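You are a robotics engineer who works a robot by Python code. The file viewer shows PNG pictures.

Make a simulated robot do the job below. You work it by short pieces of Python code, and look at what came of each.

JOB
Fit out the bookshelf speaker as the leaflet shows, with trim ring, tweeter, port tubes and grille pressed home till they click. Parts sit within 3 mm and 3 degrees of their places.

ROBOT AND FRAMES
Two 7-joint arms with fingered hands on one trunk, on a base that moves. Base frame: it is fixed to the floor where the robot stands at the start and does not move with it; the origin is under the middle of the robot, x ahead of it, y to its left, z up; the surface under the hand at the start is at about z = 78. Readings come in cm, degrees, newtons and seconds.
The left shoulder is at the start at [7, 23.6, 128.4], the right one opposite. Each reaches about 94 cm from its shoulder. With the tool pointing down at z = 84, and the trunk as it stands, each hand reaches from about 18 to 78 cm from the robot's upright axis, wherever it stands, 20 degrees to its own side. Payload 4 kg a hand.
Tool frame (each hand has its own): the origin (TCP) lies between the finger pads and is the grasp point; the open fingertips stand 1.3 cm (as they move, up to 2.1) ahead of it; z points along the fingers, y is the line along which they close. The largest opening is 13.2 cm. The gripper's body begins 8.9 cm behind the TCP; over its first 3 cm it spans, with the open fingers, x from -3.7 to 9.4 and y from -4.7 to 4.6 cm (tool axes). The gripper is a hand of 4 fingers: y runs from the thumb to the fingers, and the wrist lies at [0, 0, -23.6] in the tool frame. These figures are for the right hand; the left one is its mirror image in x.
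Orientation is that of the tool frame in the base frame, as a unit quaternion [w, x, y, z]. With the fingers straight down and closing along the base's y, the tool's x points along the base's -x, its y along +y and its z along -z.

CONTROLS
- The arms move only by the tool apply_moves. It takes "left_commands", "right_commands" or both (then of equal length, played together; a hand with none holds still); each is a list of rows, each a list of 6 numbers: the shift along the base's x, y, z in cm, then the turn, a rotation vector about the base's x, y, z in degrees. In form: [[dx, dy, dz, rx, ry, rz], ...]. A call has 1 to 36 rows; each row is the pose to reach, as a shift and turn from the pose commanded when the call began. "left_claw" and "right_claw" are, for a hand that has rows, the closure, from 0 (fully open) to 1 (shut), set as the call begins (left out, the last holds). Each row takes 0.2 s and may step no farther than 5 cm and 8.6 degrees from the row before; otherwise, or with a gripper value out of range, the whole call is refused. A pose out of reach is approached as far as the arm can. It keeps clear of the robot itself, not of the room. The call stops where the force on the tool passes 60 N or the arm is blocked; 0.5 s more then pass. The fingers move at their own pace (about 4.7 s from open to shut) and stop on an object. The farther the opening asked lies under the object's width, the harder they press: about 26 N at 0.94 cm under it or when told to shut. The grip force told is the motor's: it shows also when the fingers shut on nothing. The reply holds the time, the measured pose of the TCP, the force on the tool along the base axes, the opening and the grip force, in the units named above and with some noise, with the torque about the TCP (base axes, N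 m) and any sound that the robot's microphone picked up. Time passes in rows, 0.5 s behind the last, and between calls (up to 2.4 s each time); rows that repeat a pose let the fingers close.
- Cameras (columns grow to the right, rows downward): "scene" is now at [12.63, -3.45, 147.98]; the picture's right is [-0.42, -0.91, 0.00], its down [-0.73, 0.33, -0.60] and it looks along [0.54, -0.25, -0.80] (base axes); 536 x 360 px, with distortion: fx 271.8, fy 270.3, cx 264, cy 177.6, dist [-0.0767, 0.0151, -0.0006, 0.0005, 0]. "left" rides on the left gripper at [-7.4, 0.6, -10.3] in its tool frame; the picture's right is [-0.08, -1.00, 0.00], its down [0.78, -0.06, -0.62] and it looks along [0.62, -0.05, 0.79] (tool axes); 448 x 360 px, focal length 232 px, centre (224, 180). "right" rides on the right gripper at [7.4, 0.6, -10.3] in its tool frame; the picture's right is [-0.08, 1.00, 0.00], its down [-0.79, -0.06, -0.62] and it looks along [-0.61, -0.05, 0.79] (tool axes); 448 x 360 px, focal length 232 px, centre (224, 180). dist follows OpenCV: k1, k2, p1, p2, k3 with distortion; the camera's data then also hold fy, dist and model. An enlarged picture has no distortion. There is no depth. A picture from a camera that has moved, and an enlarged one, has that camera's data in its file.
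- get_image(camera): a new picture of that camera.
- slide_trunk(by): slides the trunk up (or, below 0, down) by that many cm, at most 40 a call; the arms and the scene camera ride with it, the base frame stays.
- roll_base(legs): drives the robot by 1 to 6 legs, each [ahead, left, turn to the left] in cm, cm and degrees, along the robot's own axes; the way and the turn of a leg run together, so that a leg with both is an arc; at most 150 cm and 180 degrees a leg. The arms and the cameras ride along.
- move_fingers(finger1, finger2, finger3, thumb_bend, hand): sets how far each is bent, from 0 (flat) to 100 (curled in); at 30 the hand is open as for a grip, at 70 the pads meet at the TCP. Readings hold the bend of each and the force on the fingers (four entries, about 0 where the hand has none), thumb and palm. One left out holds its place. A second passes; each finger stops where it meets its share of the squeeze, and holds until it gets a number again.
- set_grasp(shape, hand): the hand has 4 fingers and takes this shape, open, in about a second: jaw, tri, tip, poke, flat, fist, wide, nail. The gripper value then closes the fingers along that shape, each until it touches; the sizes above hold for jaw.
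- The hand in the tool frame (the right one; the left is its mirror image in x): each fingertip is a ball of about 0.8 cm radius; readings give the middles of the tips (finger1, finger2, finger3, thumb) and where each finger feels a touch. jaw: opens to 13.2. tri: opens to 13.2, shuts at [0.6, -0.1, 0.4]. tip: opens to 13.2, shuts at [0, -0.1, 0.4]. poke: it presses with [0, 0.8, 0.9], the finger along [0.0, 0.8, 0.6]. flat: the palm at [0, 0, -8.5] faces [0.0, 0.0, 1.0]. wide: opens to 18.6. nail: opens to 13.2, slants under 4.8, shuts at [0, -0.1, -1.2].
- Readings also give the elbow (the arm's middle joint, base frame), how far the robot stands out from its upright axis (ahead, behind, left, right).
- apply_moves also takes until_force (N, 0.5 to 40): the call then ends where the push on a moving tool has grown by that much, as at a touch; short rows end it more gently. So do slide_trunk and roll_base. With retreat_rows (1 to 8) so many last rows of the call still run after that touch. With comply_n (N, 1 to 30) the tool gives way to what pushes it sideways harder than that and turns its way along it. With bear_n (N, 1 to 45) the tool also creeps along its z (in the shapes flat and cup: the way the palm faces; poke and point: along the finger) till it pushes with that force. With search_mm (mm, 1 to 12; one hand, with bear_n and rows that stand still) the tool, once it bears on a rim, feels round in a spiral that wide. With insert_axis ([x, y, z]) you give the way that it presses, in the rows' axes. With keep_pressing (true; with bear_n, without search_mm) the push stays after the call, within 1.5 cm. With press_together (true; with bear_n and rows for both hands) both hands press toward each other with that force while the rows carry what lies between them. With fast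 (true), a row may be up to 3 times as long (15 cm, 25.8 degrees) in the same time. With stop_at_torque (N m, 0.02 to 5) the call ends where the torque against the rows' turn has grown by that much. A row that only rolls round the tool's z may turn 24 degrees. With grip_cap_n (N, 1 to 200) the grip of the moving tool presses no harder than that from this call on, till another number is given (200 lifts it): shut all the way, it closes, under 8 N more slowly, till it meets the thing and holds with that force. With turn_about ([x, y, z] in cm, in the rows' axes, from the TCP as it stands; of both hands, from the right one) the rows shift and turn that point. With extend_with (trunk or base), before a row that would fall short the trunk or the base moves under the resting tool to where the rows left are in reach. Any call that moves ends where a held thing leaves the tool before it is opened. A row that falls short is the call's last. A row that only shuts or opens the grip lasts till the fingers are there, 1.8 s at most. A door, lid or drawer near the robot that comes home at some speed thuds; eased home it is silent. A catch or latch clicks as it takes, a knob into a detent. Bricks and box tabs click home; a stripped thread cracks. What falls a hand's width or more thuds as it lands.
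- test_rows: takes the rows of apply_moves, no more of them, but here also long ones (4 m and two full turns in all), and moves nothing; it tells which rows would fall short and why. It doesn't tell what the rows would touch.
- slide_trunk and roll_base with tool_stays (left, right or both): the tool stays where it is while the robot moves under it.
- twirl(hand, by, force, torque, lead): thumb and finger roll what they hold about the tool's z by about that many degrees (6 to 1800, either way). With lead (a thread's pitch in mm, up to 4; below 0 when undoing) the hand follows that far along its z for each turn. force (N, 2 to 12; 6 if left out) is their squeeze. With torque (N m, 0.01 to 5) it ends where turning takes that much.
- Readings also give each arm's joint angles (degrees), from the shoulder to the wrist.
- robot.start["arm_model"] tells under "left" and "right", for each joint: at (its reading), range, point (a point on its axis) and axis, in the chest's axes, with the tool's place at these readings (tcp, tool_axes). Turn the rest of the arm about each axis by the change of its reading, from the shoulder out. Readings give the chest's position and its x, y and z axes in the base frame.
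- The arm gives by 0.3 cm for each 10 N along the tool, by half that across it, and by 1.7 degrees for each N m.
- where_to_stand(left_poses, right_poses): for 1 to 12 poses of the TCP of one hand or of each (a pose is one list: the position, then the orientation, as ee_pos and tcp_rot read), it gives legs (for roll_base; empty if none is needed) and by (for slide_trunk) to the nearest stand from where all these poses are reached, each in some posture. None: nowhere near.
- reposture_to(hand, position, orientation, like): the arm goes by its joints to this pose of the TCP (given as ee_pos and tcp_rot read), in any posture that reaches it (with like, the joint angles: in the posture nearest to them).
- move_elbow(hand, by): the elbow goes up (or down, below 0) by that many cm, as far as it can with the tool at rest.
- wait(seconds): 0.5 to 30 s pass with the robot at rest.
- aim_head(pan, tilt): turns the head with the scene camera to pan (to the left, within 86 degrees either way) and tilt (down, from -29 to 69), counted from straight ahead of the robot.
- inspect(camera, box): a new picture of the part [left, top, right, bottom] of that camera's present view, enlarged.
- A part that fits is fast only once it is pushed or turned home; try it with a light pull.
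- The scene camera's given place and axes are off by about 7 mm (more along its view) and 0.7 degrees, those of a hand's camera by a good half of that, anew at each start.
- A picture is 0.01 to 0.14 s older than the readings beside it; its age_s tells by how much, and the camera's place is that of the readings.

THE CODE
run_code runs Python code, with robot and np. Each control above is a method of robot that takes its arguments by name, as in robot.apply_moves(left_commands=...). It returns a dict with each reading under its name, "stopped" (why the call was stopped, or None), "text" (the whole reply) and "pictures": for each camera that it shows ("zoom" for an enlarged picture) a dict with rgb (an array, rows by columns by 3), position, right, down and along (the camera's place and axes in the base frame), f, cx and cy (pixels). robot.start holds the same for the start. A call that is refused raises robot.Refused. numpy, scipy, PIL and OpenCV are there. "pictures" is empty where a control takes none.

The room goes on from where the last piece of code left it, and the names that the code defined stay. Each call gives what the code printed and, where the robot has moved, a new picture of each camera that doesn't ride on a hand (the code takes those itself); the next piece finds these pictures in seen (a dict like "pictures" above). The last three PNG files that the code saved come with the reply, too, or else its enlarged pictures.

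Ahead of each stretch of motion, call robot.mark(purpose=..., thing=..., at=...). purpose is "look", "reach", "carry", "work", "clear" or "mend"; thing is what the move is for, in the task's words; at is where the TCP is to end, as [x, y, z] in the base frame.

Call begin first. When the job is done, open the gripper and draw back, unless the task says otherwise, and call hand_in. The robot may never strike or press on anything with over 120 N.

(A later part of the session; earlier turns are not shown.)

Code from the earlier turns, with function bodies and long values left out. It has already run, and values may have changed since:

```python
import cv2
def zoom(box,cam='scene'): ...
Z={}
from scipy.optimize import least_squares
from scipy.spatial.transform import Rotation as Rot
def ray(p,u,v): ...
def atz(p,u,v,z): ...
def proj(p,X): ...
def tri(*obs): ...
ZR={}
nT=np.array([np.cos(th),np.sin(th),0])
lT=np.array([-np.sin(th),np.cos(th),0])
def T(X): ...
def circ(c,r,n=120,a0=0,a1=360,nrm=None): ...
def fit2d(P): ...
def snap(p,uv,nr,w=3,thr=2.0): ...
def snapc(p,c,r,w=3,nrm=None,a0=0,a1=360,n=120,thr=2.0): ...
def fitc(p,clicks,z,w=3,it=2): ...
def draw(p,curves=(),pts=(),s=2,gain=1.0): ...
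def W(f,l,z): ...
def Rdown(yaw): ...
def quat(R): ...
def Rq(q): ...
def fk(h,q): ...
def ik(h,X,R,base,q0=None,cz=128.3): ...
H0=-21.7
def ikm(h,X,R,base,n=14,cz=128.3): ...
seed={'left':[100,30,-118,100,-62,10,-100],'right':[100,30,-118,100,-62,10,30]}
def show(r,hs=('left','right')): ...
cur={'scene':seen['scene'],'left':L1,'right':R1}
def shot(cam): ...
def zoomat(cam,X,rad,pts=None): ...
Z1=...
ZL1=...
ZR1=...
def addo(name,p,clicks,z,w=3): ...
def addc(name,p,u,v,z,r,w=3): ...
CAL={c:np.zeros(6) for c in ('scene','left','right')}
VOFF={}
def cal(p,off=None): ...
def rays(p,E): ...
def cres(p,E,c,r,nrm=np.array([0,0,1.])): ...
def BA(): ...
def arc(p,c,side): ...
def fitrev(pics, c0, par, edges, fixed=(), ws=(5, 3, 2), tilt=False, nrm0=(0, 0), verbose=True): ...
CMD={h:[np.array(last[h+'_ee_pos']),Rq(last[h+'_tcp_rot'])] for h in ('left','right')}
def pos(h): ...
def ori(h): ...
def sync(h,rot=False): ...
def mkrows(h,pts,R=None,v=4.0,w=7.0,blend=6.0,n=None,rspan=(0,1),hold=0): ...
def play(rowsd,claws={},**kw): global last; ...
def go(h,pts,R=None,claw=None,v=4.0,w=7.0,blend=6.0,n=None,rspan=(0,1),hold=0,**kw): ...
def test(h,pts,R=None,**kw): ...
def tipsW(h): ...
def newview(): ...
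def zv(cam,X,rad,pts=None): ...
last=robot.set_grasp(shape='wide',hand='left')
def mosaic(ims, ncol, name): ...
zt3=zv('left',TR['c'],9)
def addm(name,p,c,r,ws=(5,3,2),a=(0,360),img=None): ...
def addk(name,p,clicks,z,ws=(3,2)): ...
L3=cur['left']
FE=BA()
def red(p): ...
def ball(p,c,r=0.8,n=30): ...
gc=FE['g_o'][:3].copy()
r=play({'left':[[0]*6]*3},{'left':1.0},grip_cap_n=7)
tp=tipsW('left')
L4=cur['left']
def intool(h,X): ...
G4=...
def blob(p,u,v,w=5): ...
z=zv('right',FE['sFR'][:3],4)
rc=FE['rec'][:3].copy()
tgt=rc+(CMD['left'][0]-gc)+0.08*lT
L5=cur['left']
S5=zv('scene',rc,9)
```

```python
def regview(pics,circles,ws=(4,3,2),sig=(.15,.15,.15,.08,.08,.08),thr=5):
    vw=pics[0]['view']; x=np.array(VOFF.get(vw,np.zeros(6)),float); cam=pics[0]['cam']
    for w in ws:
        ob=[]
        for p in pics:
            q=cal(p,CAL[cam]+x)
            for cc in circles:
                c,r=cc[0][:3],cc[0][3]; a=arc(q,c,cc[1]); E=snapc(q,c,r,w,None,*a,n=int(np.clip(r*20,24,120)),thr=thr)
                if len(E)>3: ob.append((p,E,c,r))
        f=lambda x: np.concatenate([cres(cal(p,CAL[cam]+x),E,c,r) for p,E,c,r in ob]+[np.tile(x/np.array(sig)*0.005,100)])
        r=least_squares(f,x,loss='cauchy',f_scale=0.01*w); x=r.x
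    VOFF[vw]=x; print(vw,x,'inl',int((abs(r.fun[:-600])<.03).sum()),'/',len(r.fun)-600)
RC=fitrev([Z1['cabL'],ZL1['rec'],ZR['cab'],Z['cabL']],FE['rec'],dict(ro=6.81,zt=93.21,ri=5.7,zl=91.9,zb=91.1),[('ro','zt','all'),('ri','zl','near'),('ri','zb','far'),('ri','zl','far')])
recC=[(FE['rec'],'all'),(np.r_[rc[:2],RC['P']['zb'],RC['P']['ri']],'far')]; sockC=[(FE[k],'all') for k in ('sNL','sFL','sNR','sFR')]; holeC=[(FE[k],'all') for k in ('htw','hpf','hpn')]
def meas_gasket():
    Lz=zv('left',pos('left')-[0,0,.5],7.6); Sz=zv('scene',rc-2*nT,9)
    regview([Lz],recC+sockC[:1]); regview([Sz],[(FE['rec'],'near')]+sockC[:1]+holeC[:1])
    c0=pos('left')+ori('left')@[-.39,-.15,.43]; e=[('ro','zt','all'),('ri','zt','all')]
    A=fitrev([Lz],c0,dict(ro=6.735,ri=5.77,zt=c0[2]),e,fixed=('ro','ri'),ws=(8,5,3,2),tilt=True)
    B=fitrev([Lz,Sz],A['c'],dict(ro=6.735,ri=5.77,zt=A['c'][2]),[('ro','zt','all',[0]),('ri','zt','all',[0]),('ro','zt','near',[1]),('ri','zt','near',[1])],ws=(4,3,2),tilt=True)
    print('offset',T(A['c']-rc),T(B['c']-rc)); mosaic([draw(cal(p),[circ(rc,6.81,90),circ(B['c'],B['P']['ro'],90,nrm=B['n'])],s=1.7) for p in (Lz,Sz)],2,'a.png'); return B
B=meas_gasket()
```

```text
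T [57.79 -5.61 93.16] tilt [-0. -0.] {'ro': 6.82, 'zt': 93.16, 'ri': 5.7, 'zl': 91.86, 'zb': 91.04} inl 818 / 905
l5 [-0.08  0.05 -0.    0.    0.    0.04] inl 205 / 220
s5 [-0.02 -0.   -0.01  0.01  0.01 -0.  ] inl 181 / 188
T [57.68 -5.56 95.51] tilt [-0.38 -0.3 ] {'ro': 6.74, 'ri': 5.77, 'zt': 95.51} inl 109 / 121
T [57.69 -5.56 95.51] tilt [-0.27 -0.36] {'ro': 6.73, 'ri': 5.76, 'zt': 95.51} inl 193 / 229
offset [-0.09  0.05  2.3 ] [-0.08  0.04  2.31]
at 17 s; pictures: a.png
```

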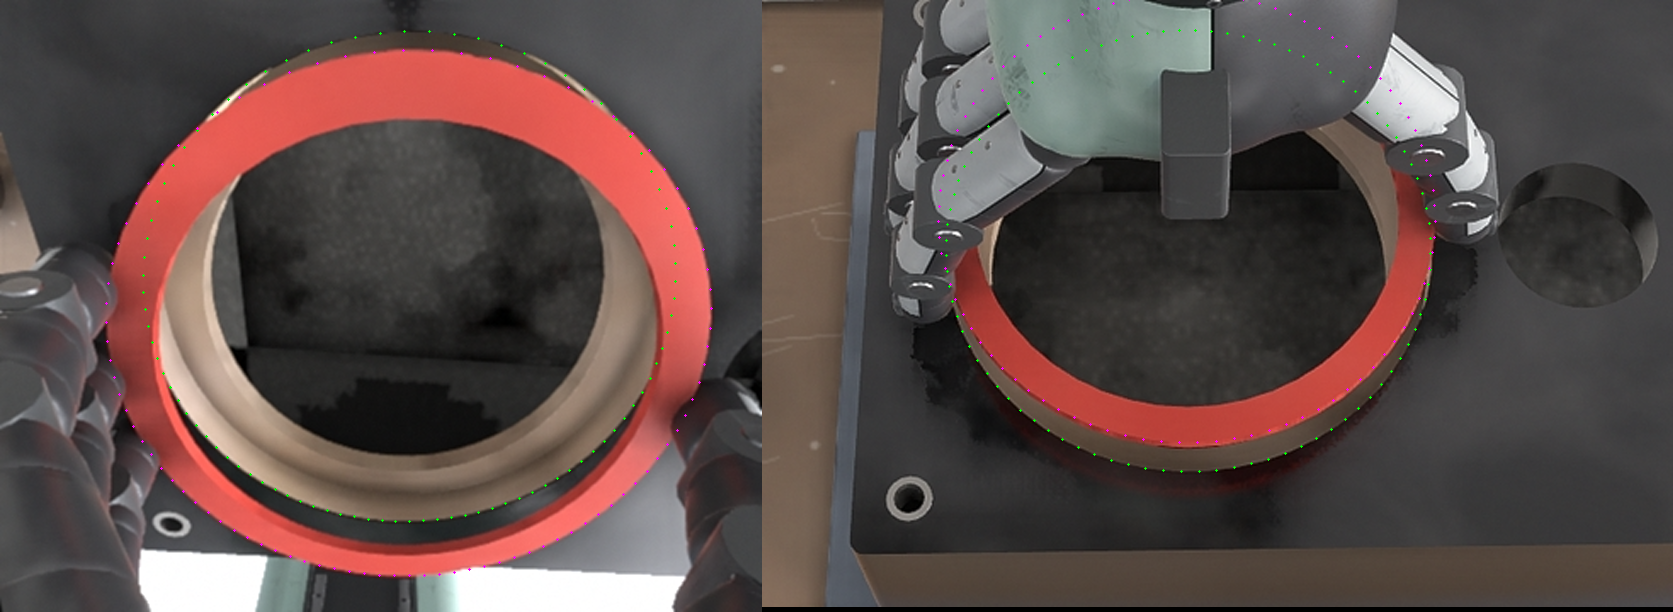

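```python
d=W(.085,-.045,0)
rows=[list(d+[0,0,-z])+[0,0,0] for z in (.4,.75,.95,1.05,1.15,1.25,1.35,1.45)]
r=play({'left':rows},until_force=2.0)
newview(); B=meas_gasket()
```

```text
t 19.3 stopped: stopped in row 8 (left hand): the force on the tool changed by as much as was asked; the commanded pose now lies on the row's line, as far along as the tool got
  left T [57.5  -5.66 94.73] rot [0.11 0.02 0.02] F [ 0.89 -0.61  1.8 ] M [0.04 0.01 0.01] w 12.76 g 7.3 wide [32.0, 30.0, 32.0, 32.0] [2.9, 2.4, 2.9, 0.0, 7.1, 0.1]
    tips [[-2.25, 7.12, 0.49], [0.06, 7.54, 0.5], [2.28, 7.09, 0.58], [0.02, -7.4, 0.3]] q [106.0, 8.2, -110.3, 118.9, -66.9, 5.3, -70.6]
   left_touch [[-2.11, 6.53, 0.28], [-0.03, 6.78, 0.22], [2.11, 6.56, 0.55], [-0.02, -6.76, 0.28]]
   left joints allow a turn about the tool's z of [110.0, -240.0]
   stopped in row 8 (left hand) the force on the tool changed by as much as was asked; the commanded pose now lies on the row's line, as far along as the tool got
l6 [-0.17  0.06  0.11 -0.01 -0.01  0.05] inl 160 / 186
s6 [ 0.08  0.07 -0.04 -0.01  0.01 -0.03] inl 53 / 125
T [57.68 -5.6  94.28] tilt [-0.73 -0.25] {'ro': 6.74, 'ri': 5.77, 'zt': 94.28} inl 110 / 120
T [57.62 -5.69 94.19] tilt [-0.49 -1.02] {'ro': 6.78, 'ri': 5.78, 'zt': 94.19} inl 151 / 233
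offset [-0.09  0.01  1.07] [-0.15 -0.09  0.98]
at 19 s; pictures: scene, a.png
```

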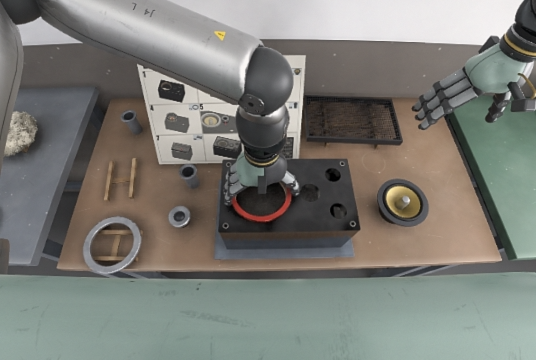

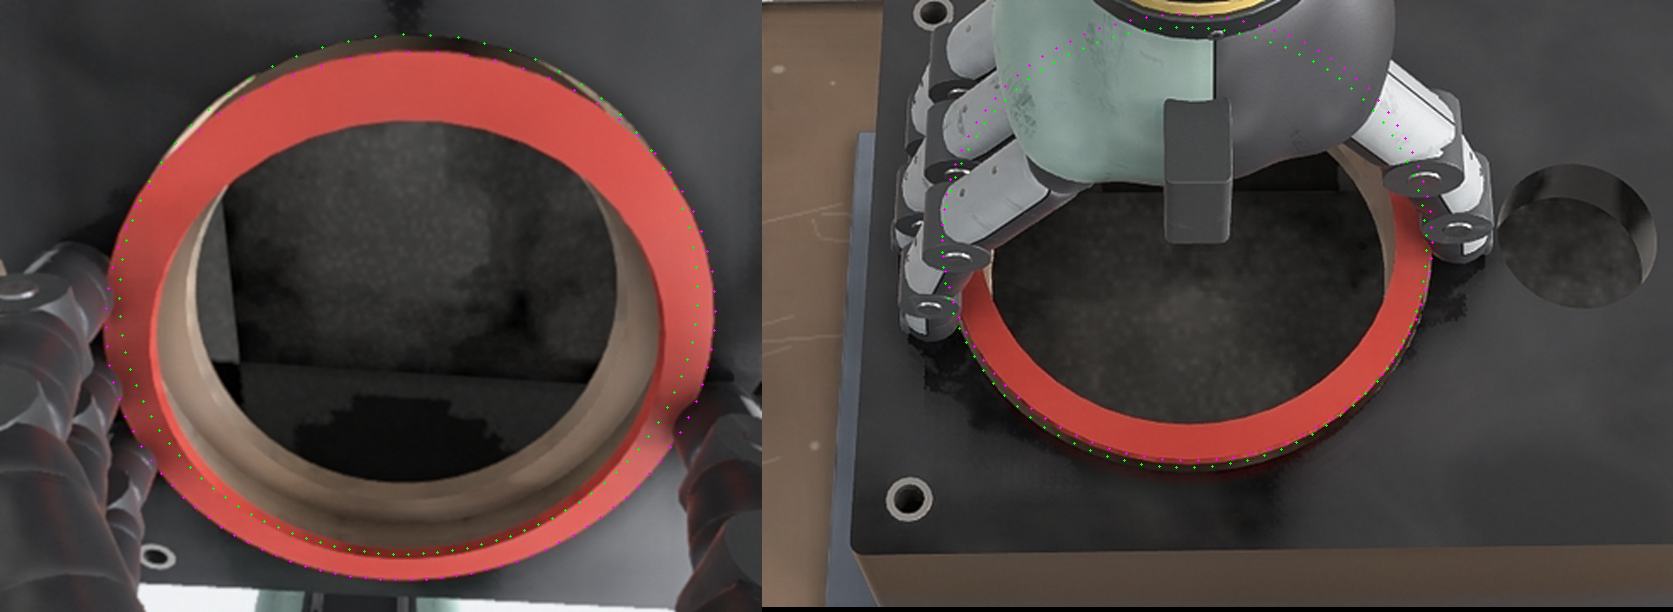

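```python
_snapc=snapc
def snapc(p,c,r,w=3,nrm=None,a0=0,a1=360,n=120,thr=2.0):
    E=_snapc(p,c,r,w,nrm,a0,a1,n,thr)
    if 'mask' in p and len(E): E=E[~p['mask'][np.round(E[:,1]).astype(int),np.round(E[:,0]).astype(int)]]
    return E
def nored(p):
    q=dict(p); im=p['rgb'].astype(float); q['mask']=cv2.dilate(((im[:,:,0]-1.6*im[:,:,1])>12).astype(np.uint8),np.ones((7,7),np.uint8))>0; return q
def meas_gasket():
    Lz=zv('left',pos('left')-[0,0,.5],7.6); Sz=zv('scene',rc-2*nT,9); Sr=zv('scene',FE['htw'][:3],9); Ls=zv('left',FE['sNL'][:3],2)
    VOFF.pop(Lz['view'],0); VOFF.pop(Sz['view'],0)
    regview([nored(Lz),nored(Ls)],[(FE['rec'],'near'),recC[1]]+sockC[:1],ws=(6,4,3,2)); regview([Sz,Sr],sockC+holeC)
    c0=pos('left')+ori('left')@[-.39,-.15,.43]; e=[('ro','zt','all'),('ri','zt','all')]
    A=fitrev([Lz],c0,dict(ro=6.735,ri=5.77,zt=c0[2]),e,fixed=('ro','ri'),ws=(8,5,3,2),tilt=True)
    B=fitrev([Lz,Sz],A['c'],dict(ro=6.735,ri=5.77,zt=A['c'][2]),[('ro','zt','all',[0]),('ri','zt','all',[0]),('ro','zt','near',[1]),('ri','zt','near',[1])],ws=(4,3,2),tilt=True)
    print('offset',T(A['c']-rc),T(B['c']-rc)); mosaic([draw(cal(p),[circ(rc,6.81,90),circ(B['c'],B['P']['ro'],90,nrm=B['n']),circ(recC[1][0][:3],5.7,60)],s=1.7) for p in (Lz,Sz)],2,'a.png'); return B
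B=meas_gasket()
```

```text
l6 [-0.18  0.06  0.11 -0.01 -0.    0.07] inl 200 / 207
s6 [-0.01 -0.03 -0.02 -0.01  0.   -0.01] inl 229 / 239
T [57.68 -5.59 94.28] tilt [-0.72 -0.22] {'ro': 6.74, 'ri': 5.77, 'zt': 94.28} inl 111 / 120
T [57.69 -5.62 94.28] tilt [-0.66 -0.46] {'ro': 6.74, 'ri': 5.75, 'zt': 94.28} inl 190 / 236
offset [-0.09  0.01  1.07] [-0.08 -0.01  1.08]
at 19 s; pictures: a.png
```

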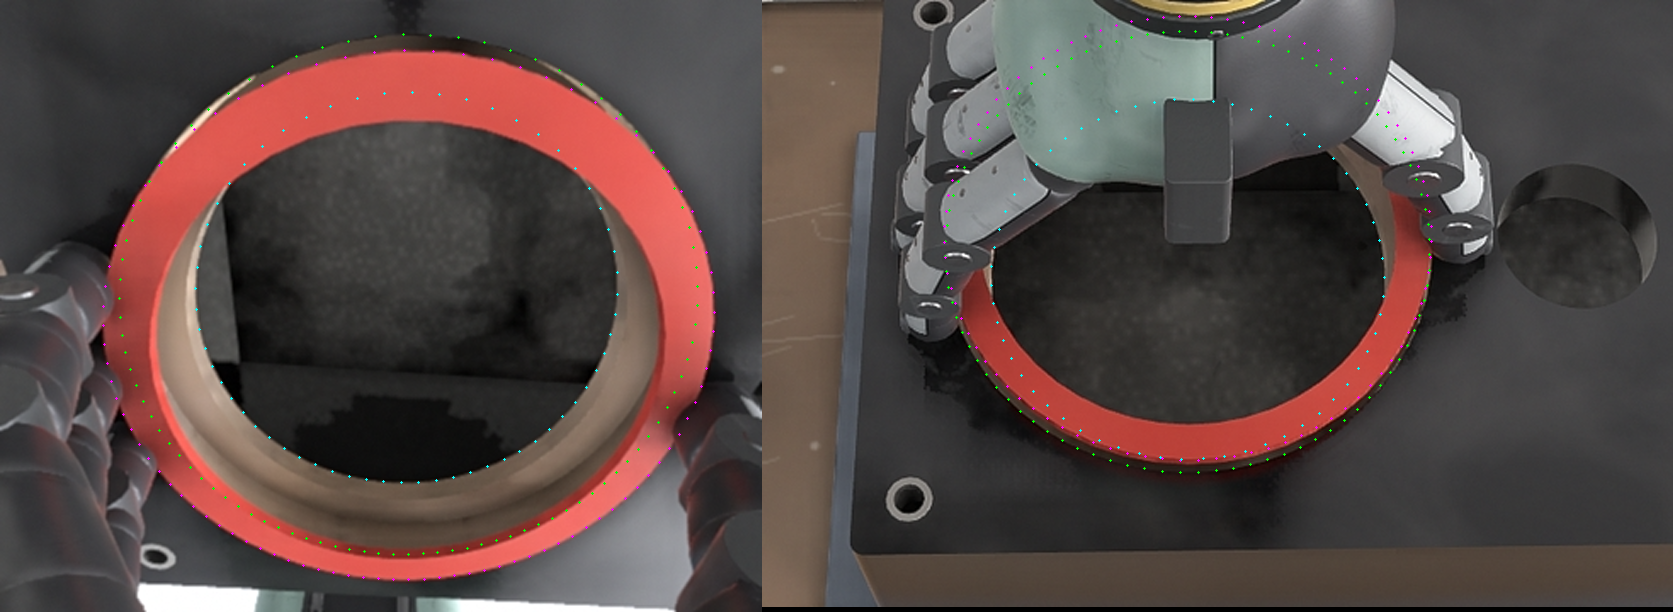

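```python
r=play({'left':[list(W(.09,0,.07))+[0,0,0]]})
newview(); B=meas_gasket()
if np.linalg.norm((B['c']-rc)[:2])<0.055:
    robot.mark(purpose='clear',thing='gasket',at=list(pos('left')))
    r=play({'left':[[0]*6]},{'left':0.17})
    newview(); mosaic([draw(cur['left']),draw(zv('scene',rc,9),s=1.6)],2,'b.png')
```

```text
t 19.7 stopped: None
  left T [57.64 -5.72 94.77] rot [0.11 0.02 0.02] F [0.22 1.06 1.8 ] M [ 0.03 -0.02  0.01] w 12.76 g 7.7 wide [32.0, 30.0, 32.0, 32.0] [2.7, 2.5, 2.5, 0.1, 7.1, 0.0]
    tips [[-2.25, 7.12, 0.49], [0.06, 7.54, 0.5], [2.28, 7.09, 0.58], [0.02, -7.4, 0.3]] q [106.0, 8.3, -110.3, 118.8, -66.9, 5.4, -70.8]
   left_touch [[-2.04, 6.49, 0.31], [0.0, 6.77, 0.23], [2.16, 6.57, 0.48], [-0.04, -6.6, 0.29]]
   left joints allow a turn about the tool's z of [110.0, -240.0]
l7 [-0.01 -0.01  0.02 -0.01  0.03  0.07] inl 169 / 173
s7 [-0.   -0.03 -0.02 -0.01  0.   -0.01] inl 230 / 239
T [57.77 -5.61 94.33] tilt [-0.78 -0.36] {'ro': 6.74, 'ri': 5.77, 'zt': 94.33} inl 110 / 119
T [57.78 -5.62 94.34] tilt [-0.76 -0.48] {'ro': 6.74, 'ri': 5.76, 'zt': 94.34} inl 197 / 236
offset [ 0.   -0.    1.13] [ 0.01 -0.01  1.13]
t 21.3 stopped: None
  left T [57.65 -5.73 94.76] rot [0.   0.   0.02] F [-0.45  0.04 -0.2 ] M [ 0.01  0.   -0.02] w 15.59 g 0.0 wide [20.0, 20.0, 20.0, 10.0] [0.1, 0.2, 0.1, 0.1, 0.0, 0.1]
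    tips [[-2.22, 8.54, -0.11], [0.02, 8.51, -0.14], [2.25, 8.51, -0.2], [-0.02, -8.57, -0.31]] q [106.0, 8.3, -110.3, 118.8, -66.8, 5.3, -70.8]
   left_mean force [-0.05, -0.04, 0.24]
   right_mean force [0.08, 0.03, 0.09]
   left joints allow a turn about the tool's z of [110.0, -240.0]
at 21 s; pictures: scene, a.png, b.png
```

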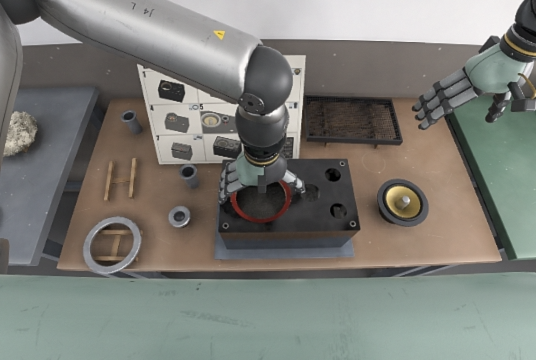

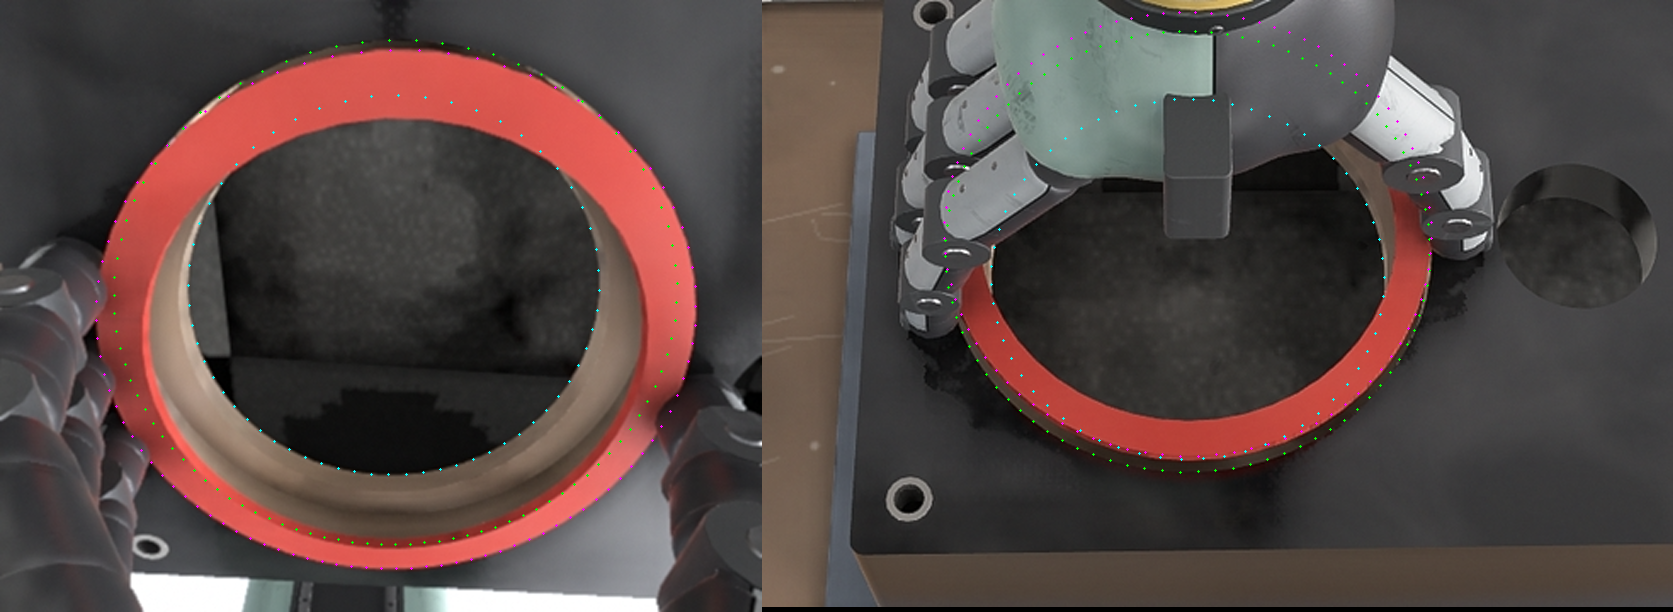

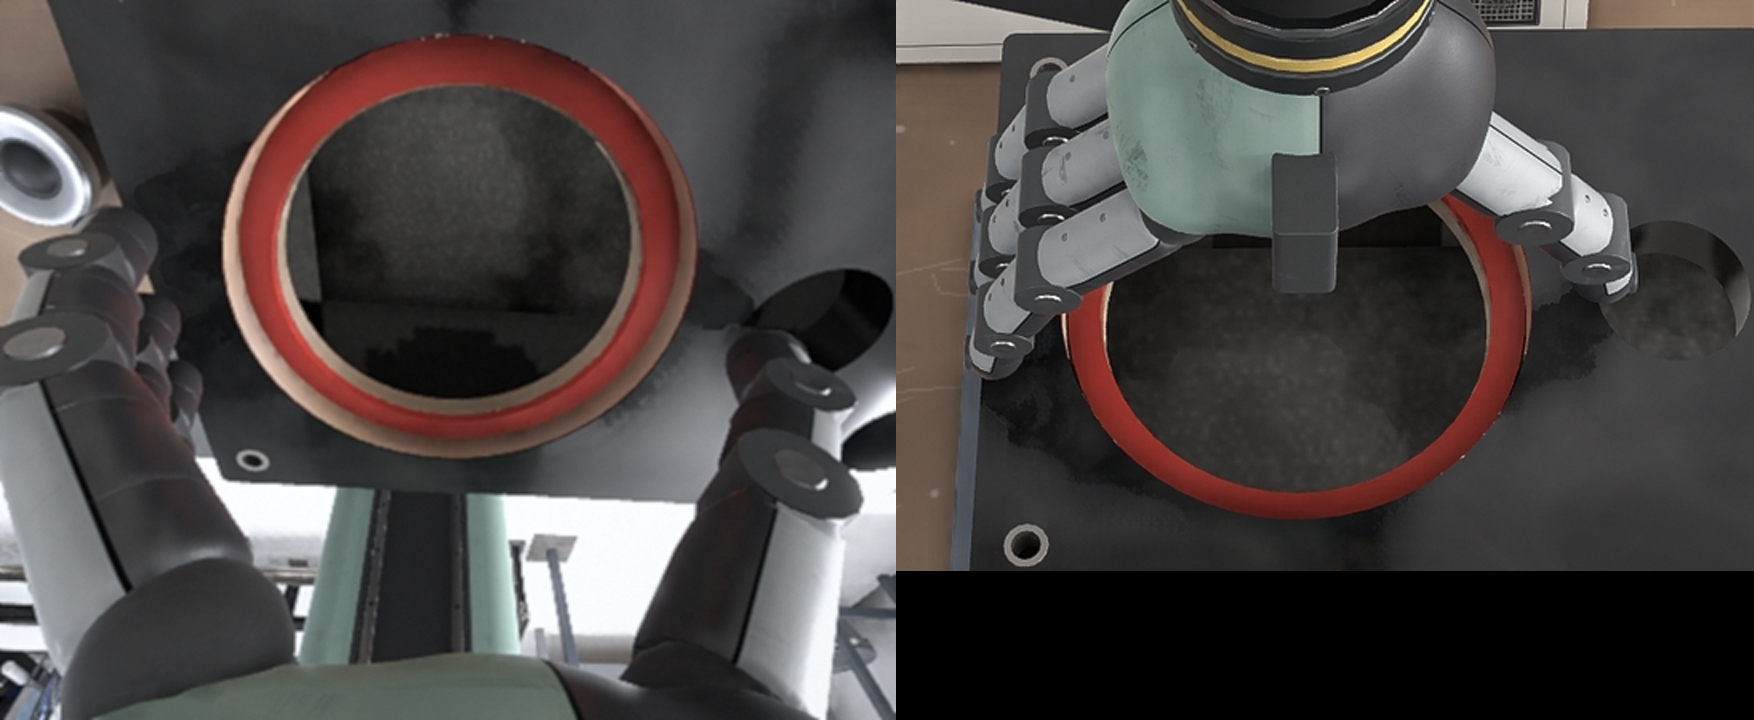

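```python
Lz=zv('left',rc,7.6); regview([Lz],[(FE['rec'],'far'),recC[1]]+sockC[:1])
A=fitrev([red(Lz)],rc,dict(ro=6.735,ri=5.77,zt=92.25),[('ro','zt','far'),('ri','zt','near')],fixed=('ro','ri'),ws=(4,3,2),tilt=True)
wp=FE['plug'][:3]
wpics=[Z1['woofer'],Z['woofer'],ZR['woofer'],ZR1['woofer']]
WF=fitrev(wpics,wp,dict(ro=6.7,zt=83.2),[('ro','zt','far')],ws=(10,6,3,2))
WC=fitrev(wpics,wp,dict(ro=4.55,zt=83.3),[('ro','zt','far')],ws=(10,6,3,2))
def zc(c,z): return np.array([c[0],c[1],z])
mosaic([draw(cal(p),[circ(WF['c'],WF['P']['ro'],60),circ(WC['c'],WC['P']['ro'],50),circ(wp,.9,16),circ(zc(wp,85.3),1.3,20),circ(zc(wp,81.7),1.3,20),circ(zc(wp,78),3.8,40)],s=1.6,gain=1.4) for p in wpics],2,'a.png')
tc=FE['t_o'][:3]
mosaic([draw(cal(zt3),[circ(zc(tc,80.56),7.38,60),circ(zc(tc,79.76),7.38,60),circ(zc(tc,80.56),5.62,60),circ(zc(tc,79.76),5.62,60),circ(zc(tc,79.2),6.3,60)],s=3,gain=1.4)],1,'b.png')
```

```text
l8 [ 0.   -0.01 -0.02 -0.01  0.01  0.03] inl 218 / 253
T [57.81 -5.64 92.23] tilt [0.63 0.09] {'ro': 6.74, 'ri': 5.77, 'zt': 92.23} inl 110 / 127
T [ 59.29 -42.45  82.85] tilt [0. 0.] {'ro': 6.72, 'zt': 82.85} inl 64 / 128
T [ 58.91 -42.81  82.98] tilt [0. 0.] {'ro': 4.85, 'zt': 82.98} inl 38 / 48
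at 21 s; pictures: a.png, b.png
```

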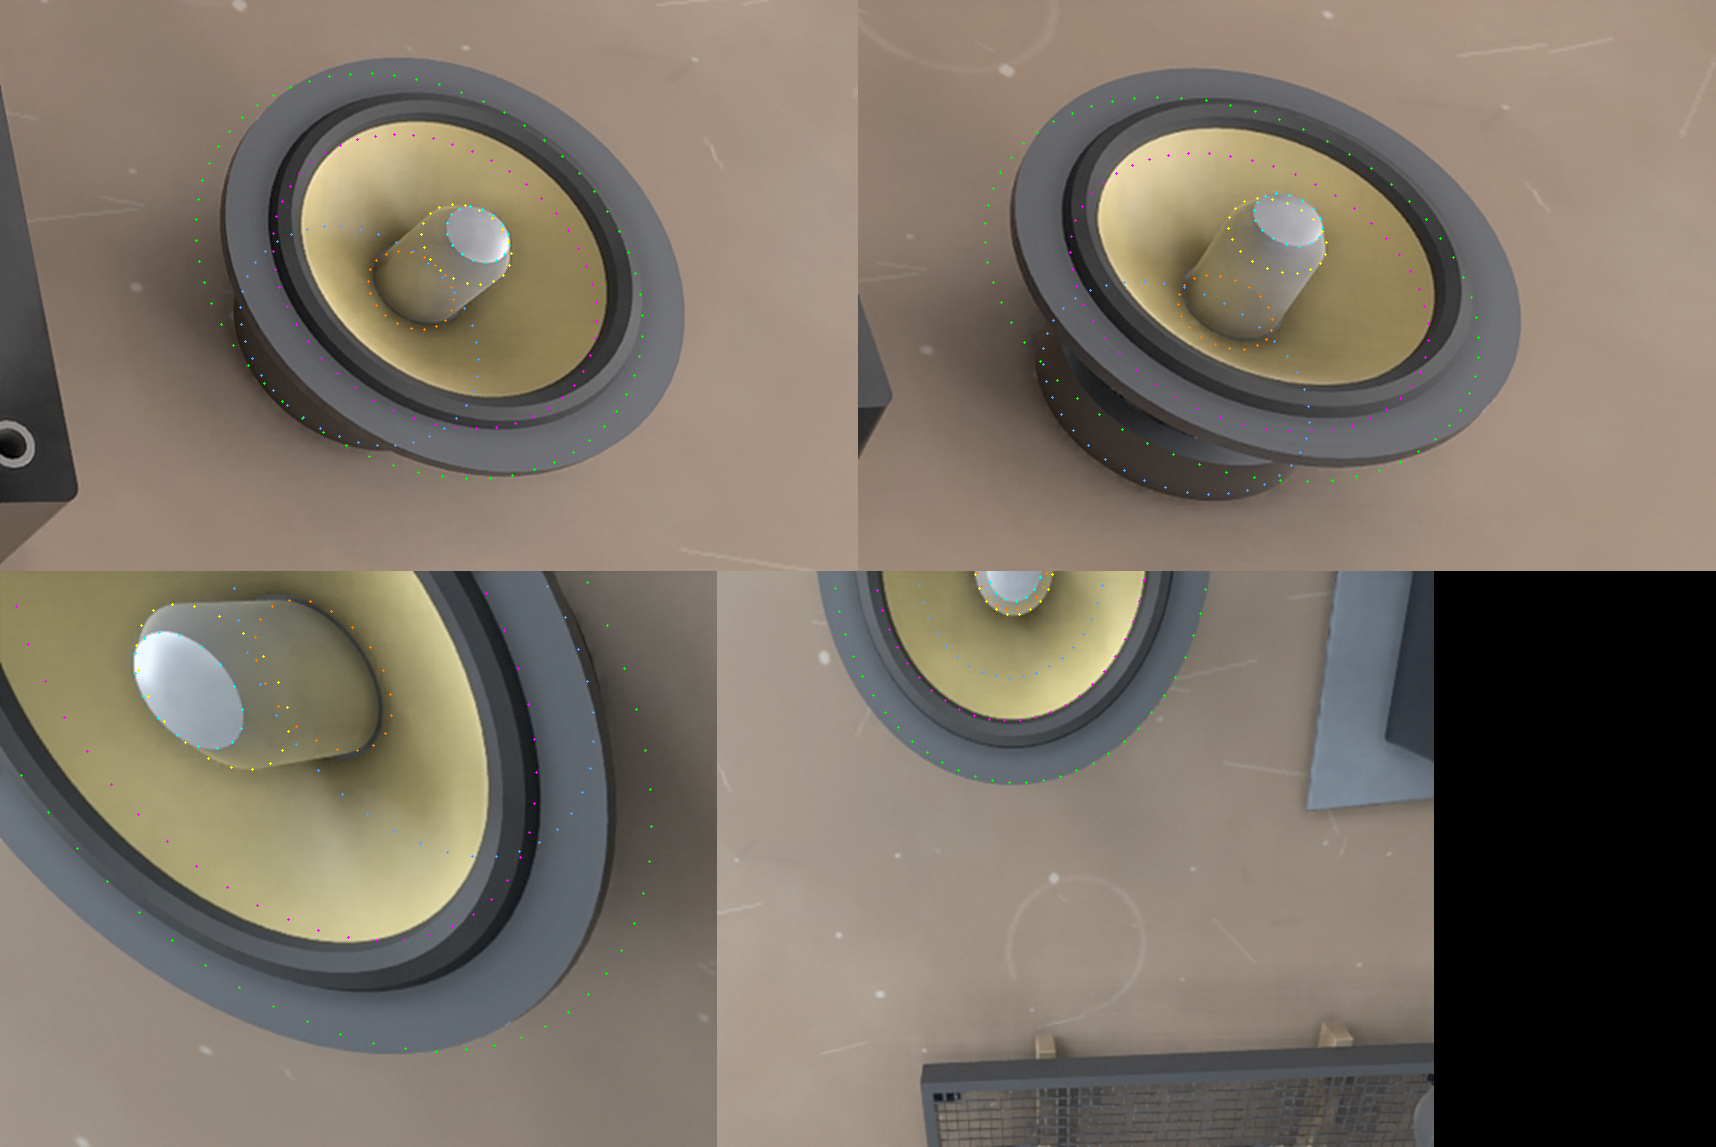

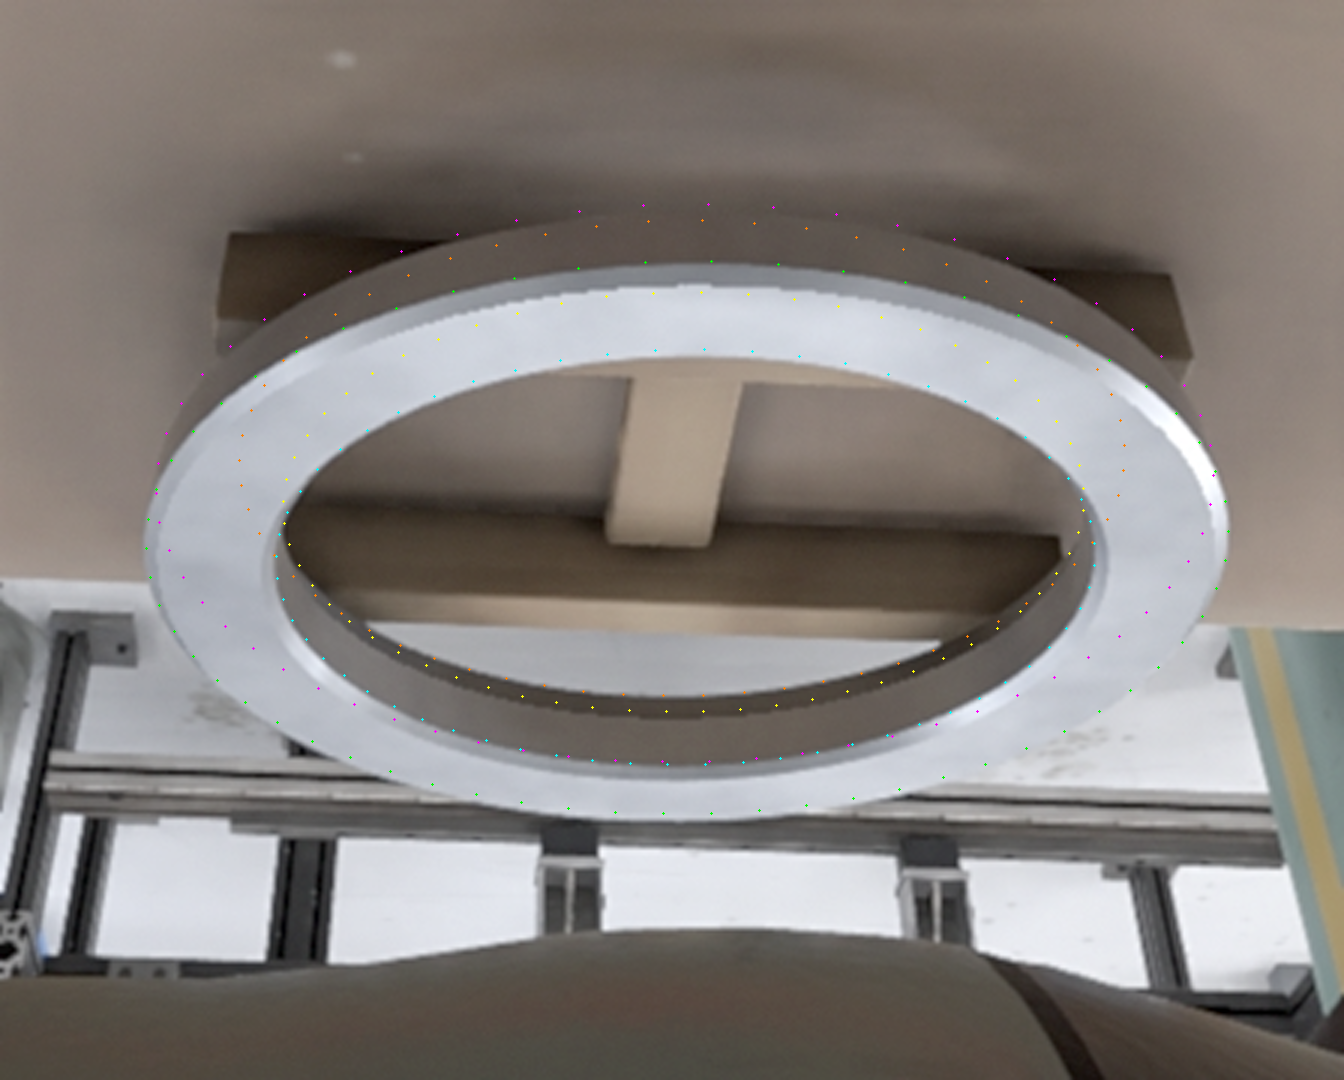

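```python
WF=fitrev(wpics,wp,dict(ro=6.65,zt=84.3),[('ro','zt','far')],ws=(10,6,3,2))
WC=fitrev(wpics,wp,dict(ro=4.6,zt=84.4),[('ro','zt','far')],ws=(10,6,3,2))
robot.mark(purpose='reach',thing='trim ring',at=list(zc(tc,85)))
go('left',[CMD['left'][0]+[0,0,5],W(50,29,101),zc(tc,85)],claw=0.11,blend=10)
base=last['robot x, y, heading']; q0=np.array(last['right_joint angles'])
Rb=Rot.from_euler('z',base[2],degrees=True).as_matrix()
for X in (zc(wp,104),zc(wp,100),W(62,-46,102)):
    q1,e=ik('right',X,Rdown(H0),base,seed['right']); print(np.round(q1),e)
    for u in np.linspace(0,1,7):
        p,R,pts=fk('right',q0+(q1-q0)*u); print('   ',T(Rb@p+last['chest position']),T(Rb@R[:,2]),np.round(pts[3]))
sync('right'); test('right',[zc(wp,102),zc(rc,102)],Rdown(H0))
```

```text
T [ 59.   -42.7   84.47] tilt [0. 0.] {'ro': 6.75, 'zt': 84.47} inl 180 / 180
T [ 59.   -42.7   84.46] tilt [0. 0.] {'ro': 4.5, 'zt': 84.46} inl 189 / 189
t 23.8 stopped: None
  left T [ 53.88  12.51 100.32] rot [-0.09 -0.13  0.02] F [ 0.33  0.24 -0.3 ] M [ 0.02 -0.01  0.  ] w 16.39 g 0.1 wide [14.0, 14.0, 14.0, 2.0] [0.0, 0.0, 0.0, 0.0, 0.0, 0.0]
    tips [[-2.28, 9.08, -0.48], [-0.07, 9.08, -0.57], [2.35, 9.14, -0.62], [0.05, -9.24, -0.68]] q [103.8, 45.4, -96.9, 144.4, -83.7, 7.8, -80.7]
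   left hand out of reach, approached as far as the arm can row 7 (row 7: joint 4, 5 at its end (1 is at the shoulder); short by 0.5 cm and 0.0 degrees)
   left joints allow a turn about the tool's z of [90.0, -250.0]
[ 144.   72. -138.  129.  -84.   14.   50.] 0.011672312508881113
    [ 66.18 -43.9  110.04] [ 0.  0. -1.] [ 19. -48.  21.]
    [ 60.21 -53.71 111.07] [ 0.09  0.04 -1.  ] [  9. -53.  19.]
    [ 56.01 -54.21 106.72] [ 0.13  0.19 -0.97] [  3. -56.  11.]
    [ 55.89 -48.35 102.23] [ 0.12  0.34 -0.93] [  3. -58.   4.]
    [ 57.27 -41.58 100.55] [ 0.05  0.39 -0.92] [  9. -58.   0.]
    [ 58.17 -39.04 101.24] [-0.01  0.27 -0.96] [ 14. -57.   2.]
    [ 58.4  -43.15 104.21] [-0.  0. -1.] [ 16. -56.   9.]
[ 128.   75. -128.  128.  -84.    7.   50.] 0.007923855835689223
    [ 66.18 -43.9  110.04] [ 0.  0. -1.] [ 19. -48.  21.]
    [ 60.56 -53.8  110.7 ] [ 0.08  0.01 -1.  ] [  9. -53.  19.]
    [ 56.01 -55.45 106.39] [ 0.11  0.13 -0.99] [  4. -56.  12.]
    [ 55.1  -50.96 101.28] [ 0.1   0.26 -0.96] [  3. -58.   5.]
    [ 56.25 -44.66  98.47] [ 0.05  0.31 -0.95] [  7. -58.   1.]
    [ 57.49 -41.11  98.19] [-0.    0.23 -0.97] [ 13. -58.   1.]
    [ 58.4  -43.15 100.21] [-0.  0. -1.] [ 17. -56.   6.]
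[ 135.   73. -134.  119.  -84.   11.   42.] 0.008127457488654106
    [ 66.18 -43.9  110.04] [ 0.  0. -1.] [ 19. -48.  21.]
    [ 60.87 -54.52 111.11] [ 0.09  0.02 -1.  ] [  9. -53.  19.]
    [ 56.65 -56.5  106.69] [ 0.14  0.15 -0.98] [  3. -56.  12.]
    [ 56.42 -52.05 101.46] [ 0.13  0.29 -0.95] [  3. -58.   4.]
    [ 58.33 -45.91  98.83] [ 0.07  0.35 -0.94] [  8. -58.   0.]
    [ 60.2  -43.07  99.09] [ 0.    0.25 -0.97] [ 14. -57.   2.]
    [ 61.4  -46.44 102.21] [-0.  0. -1.] [ 17. -56.   7.]
right hand would fall short: row 10, 11, 12, 13, 14 (row 10: joint 1, 2 at its end (1 is at the shoulder); short by 1.1 cm and 0.0 degrees; another posture of the arm reaches the last pose; with extend_with the robot looks for a place from which the rows are in reach)
right fingertips at the last pose, as now bent (base frame): [[52.0, -18.7, 101.7], [54.2, -19.6, 101.7], [56.3, -20.4, 101.7], [48.7, -33.4, 101.8]]
at 24 s; pictures: scene
```

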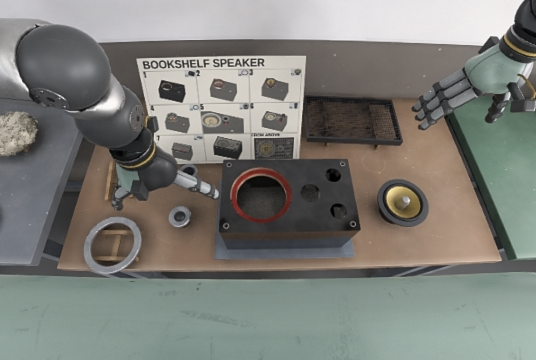

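```python
def play(rowsd,claws={},check=True,**kw):
    global last
    a={h+'_commands':r for h,r in rowsd.items()}
    if check and max(np.abs(np.array(r)).max() for r in rowsd.values())>2:
        t=robot.test_rows(**a)['text']
        if not t.startswith('every row'): raise RuntimeError(t)
    a.update({h+'_claw':c for h,c in claws.items() if c is not None})
    r=robot.apply_moves(**a,**kw); last=r
    for h,rows in rowsd.items():
        CMD[h]=[CMD[h][0]+np.array(rows[-1][:3]),Rot.from_rotvec(rows[-1][3:],degrees=True).as_matrix()@CMD[h][1]]
        bad=bool(r['stopped']) or 'out of reach' in r['text']
        if bad or 'bear_n' in kw or 'comply_n' in kw: sync(h,rot=bad and np.abs(np.array(rows)[:,3:]).max()>1)
    show(r,list(rowsd)); return r
sync('left')
go('left',[W(55,27,96),zc(tc,85)],blend=10)
robot.mark(purpose='reach',thing='woofer',at=list(zc(wp,85.3)))
last=robot.reposture_to(hand='right',position=list(W(60,-44,102)),orientation=quat(Rdown(H0)),like=[135,73,-133,125,-82,10,48]); show(last,['right'])
CMD['right']=[W(60,-44,102),Rdown(H0)]
```

```text
t 26.9 stopped: None
  left T [49.59 32.34 85.1 ] rot [-0.09 -0.13  0.02] F [-0.22  0.02  0.2 ] M [ 0.03 -0.02  0.01] w 16.39 g 0.0 wide [14.0, 14.0, 14.0, 2.0] [0.1, 0.0, 0.0, 0.0, 0.0, 0.0]
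    tips [[-2.28, 9.08, -0.48], [-0.07, 9.08, -0.57], [2.35, 9.14, -0.62], [0.05, -9.24, -0.68]] q [94.6, 85.4, -123.4, 133.8, -67.8, -19.3, -135.1]
   left joints allow a turn about the tool's z of [30.0, -300.0]
t 33.9 stopped: None
  right T [ 59.94 -43.97 101.97] rot [ 0.16  0.38 -0.31] F [-0.19 -0.07 -0.3 ] M [-0.01  0.04  0.  ] w 13.2 g 0.0 jaw [30.0, 30.0, 30.0, 30.0] [0.0, 0.0, 0.1, 0.1, 0.0, 0.0]
    tips [[2.26, 7.27, 0.5], [-0.03, 7.36, 0.51], [-2.29, 7.43, 0.46], [-0.05, -7.5, 0.38]] q [134.5, 72.6, -132.1, 124.5, -84.0, 10.7, 47.6]
at 34 s; pictures: scene
```

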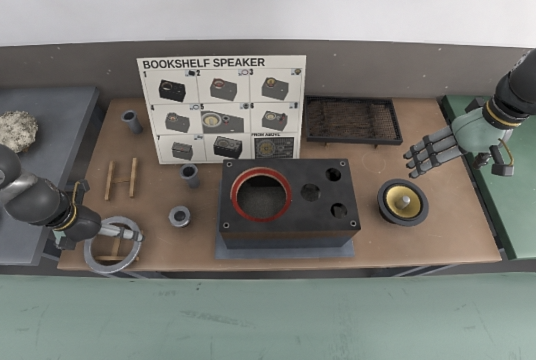

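```python
newview(); Rw0=zv('right',zc(wp,84.5),7.5); Rg0=zv('right',W(84,-36,80),14)
last=robot.set_grasp(shape='tip',hand='right'); show(last,['right'])
go('right',[zc(wp,89)],claw=0.667,v=1.6)
newview(); Rw1=zv('right',zc(wp,84.5),7.5); Sw1=zv('scene',zc(wp,87),9)
regview([Rw1],[(np.r_[WF['c'],6.75],'far'),(np.r_[WC['c'],4.5],'all'),(FE['plug'],'all')],ws=(8,5,3,2))
tp=tipsW('right'); print([T(t) for t in tp])
mosaic([draw(cal(cur['right']),[circ(WF['c'],6.75,60),circ(wp,.9,20)]+[ball(cur['right'],t) for t in tp]),draw(cal(Sw1),[circ(WF['c'],6.75,60)]+[ball(Sw1,t) for t in tp],s=1.6)],2,'a.png')
mosaic([draw(Rg0,gain=1.6)],1,'b.png')
```

```text
t 34.8 stopped: None
  right T [ 59.94 -43.97 101.97] rot [ 0.18  0.27 -0.31] F [1.15 0.35 0.1 ] M [-0.01 -0.    0.  ] w 13.21 g 0.0 tip [4.0, 30.0, 4.0, 25.0] [0.0, 0.1, 0.1, 0.0, 0.0, 0.0]
    tips [[2.3, 9.96, -0.99], [-0.03, 7.36, 0.51], [-2.31, 9.99, -1.01], [0.01, -7.52, 0.35]] q [134.5, 72.6, -132.1, 124.5, -84.0, 10.7, 47.6]
t 37.4 stopped: None
  right T [ 59.15 -42.76  88.87] rot [-0.11 -0.02  0.14] F [ 0.22 -0.02  0.3 ] M [ 0.02 -0.01  0.03] w 4.52 g 0.0 tip [0.0, 57.0, 0.0, 56.0] [0.0, 0.1, 0.0, 0.0, 0.1, 0.0]
    tips [[2.27, 10.28, -1.33], [0.03, 3.02, 0.55], [-2.31, 10.28, -1.26], [-0.05, -3.15, 0.32]] q [108.1, 71.9, -127.9, 121.9, -69.4, -6.0, 46.4]
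   right joints allow a turn about the tool's z of [120.0, -220.0]
r10 [-0.01 -0.07 -0.05  0.02 -0.01 -0.01] inl 179 / 191
[array([ 56.86, -32.48,  90.18]), array([ 59.11, -39.74,  88.31]), array([ 61.44, -32.47,  90.11]), array([ 59.21, -45.91,  88.56])]
at 37 s; pictures: scene, a.png, b.png
```

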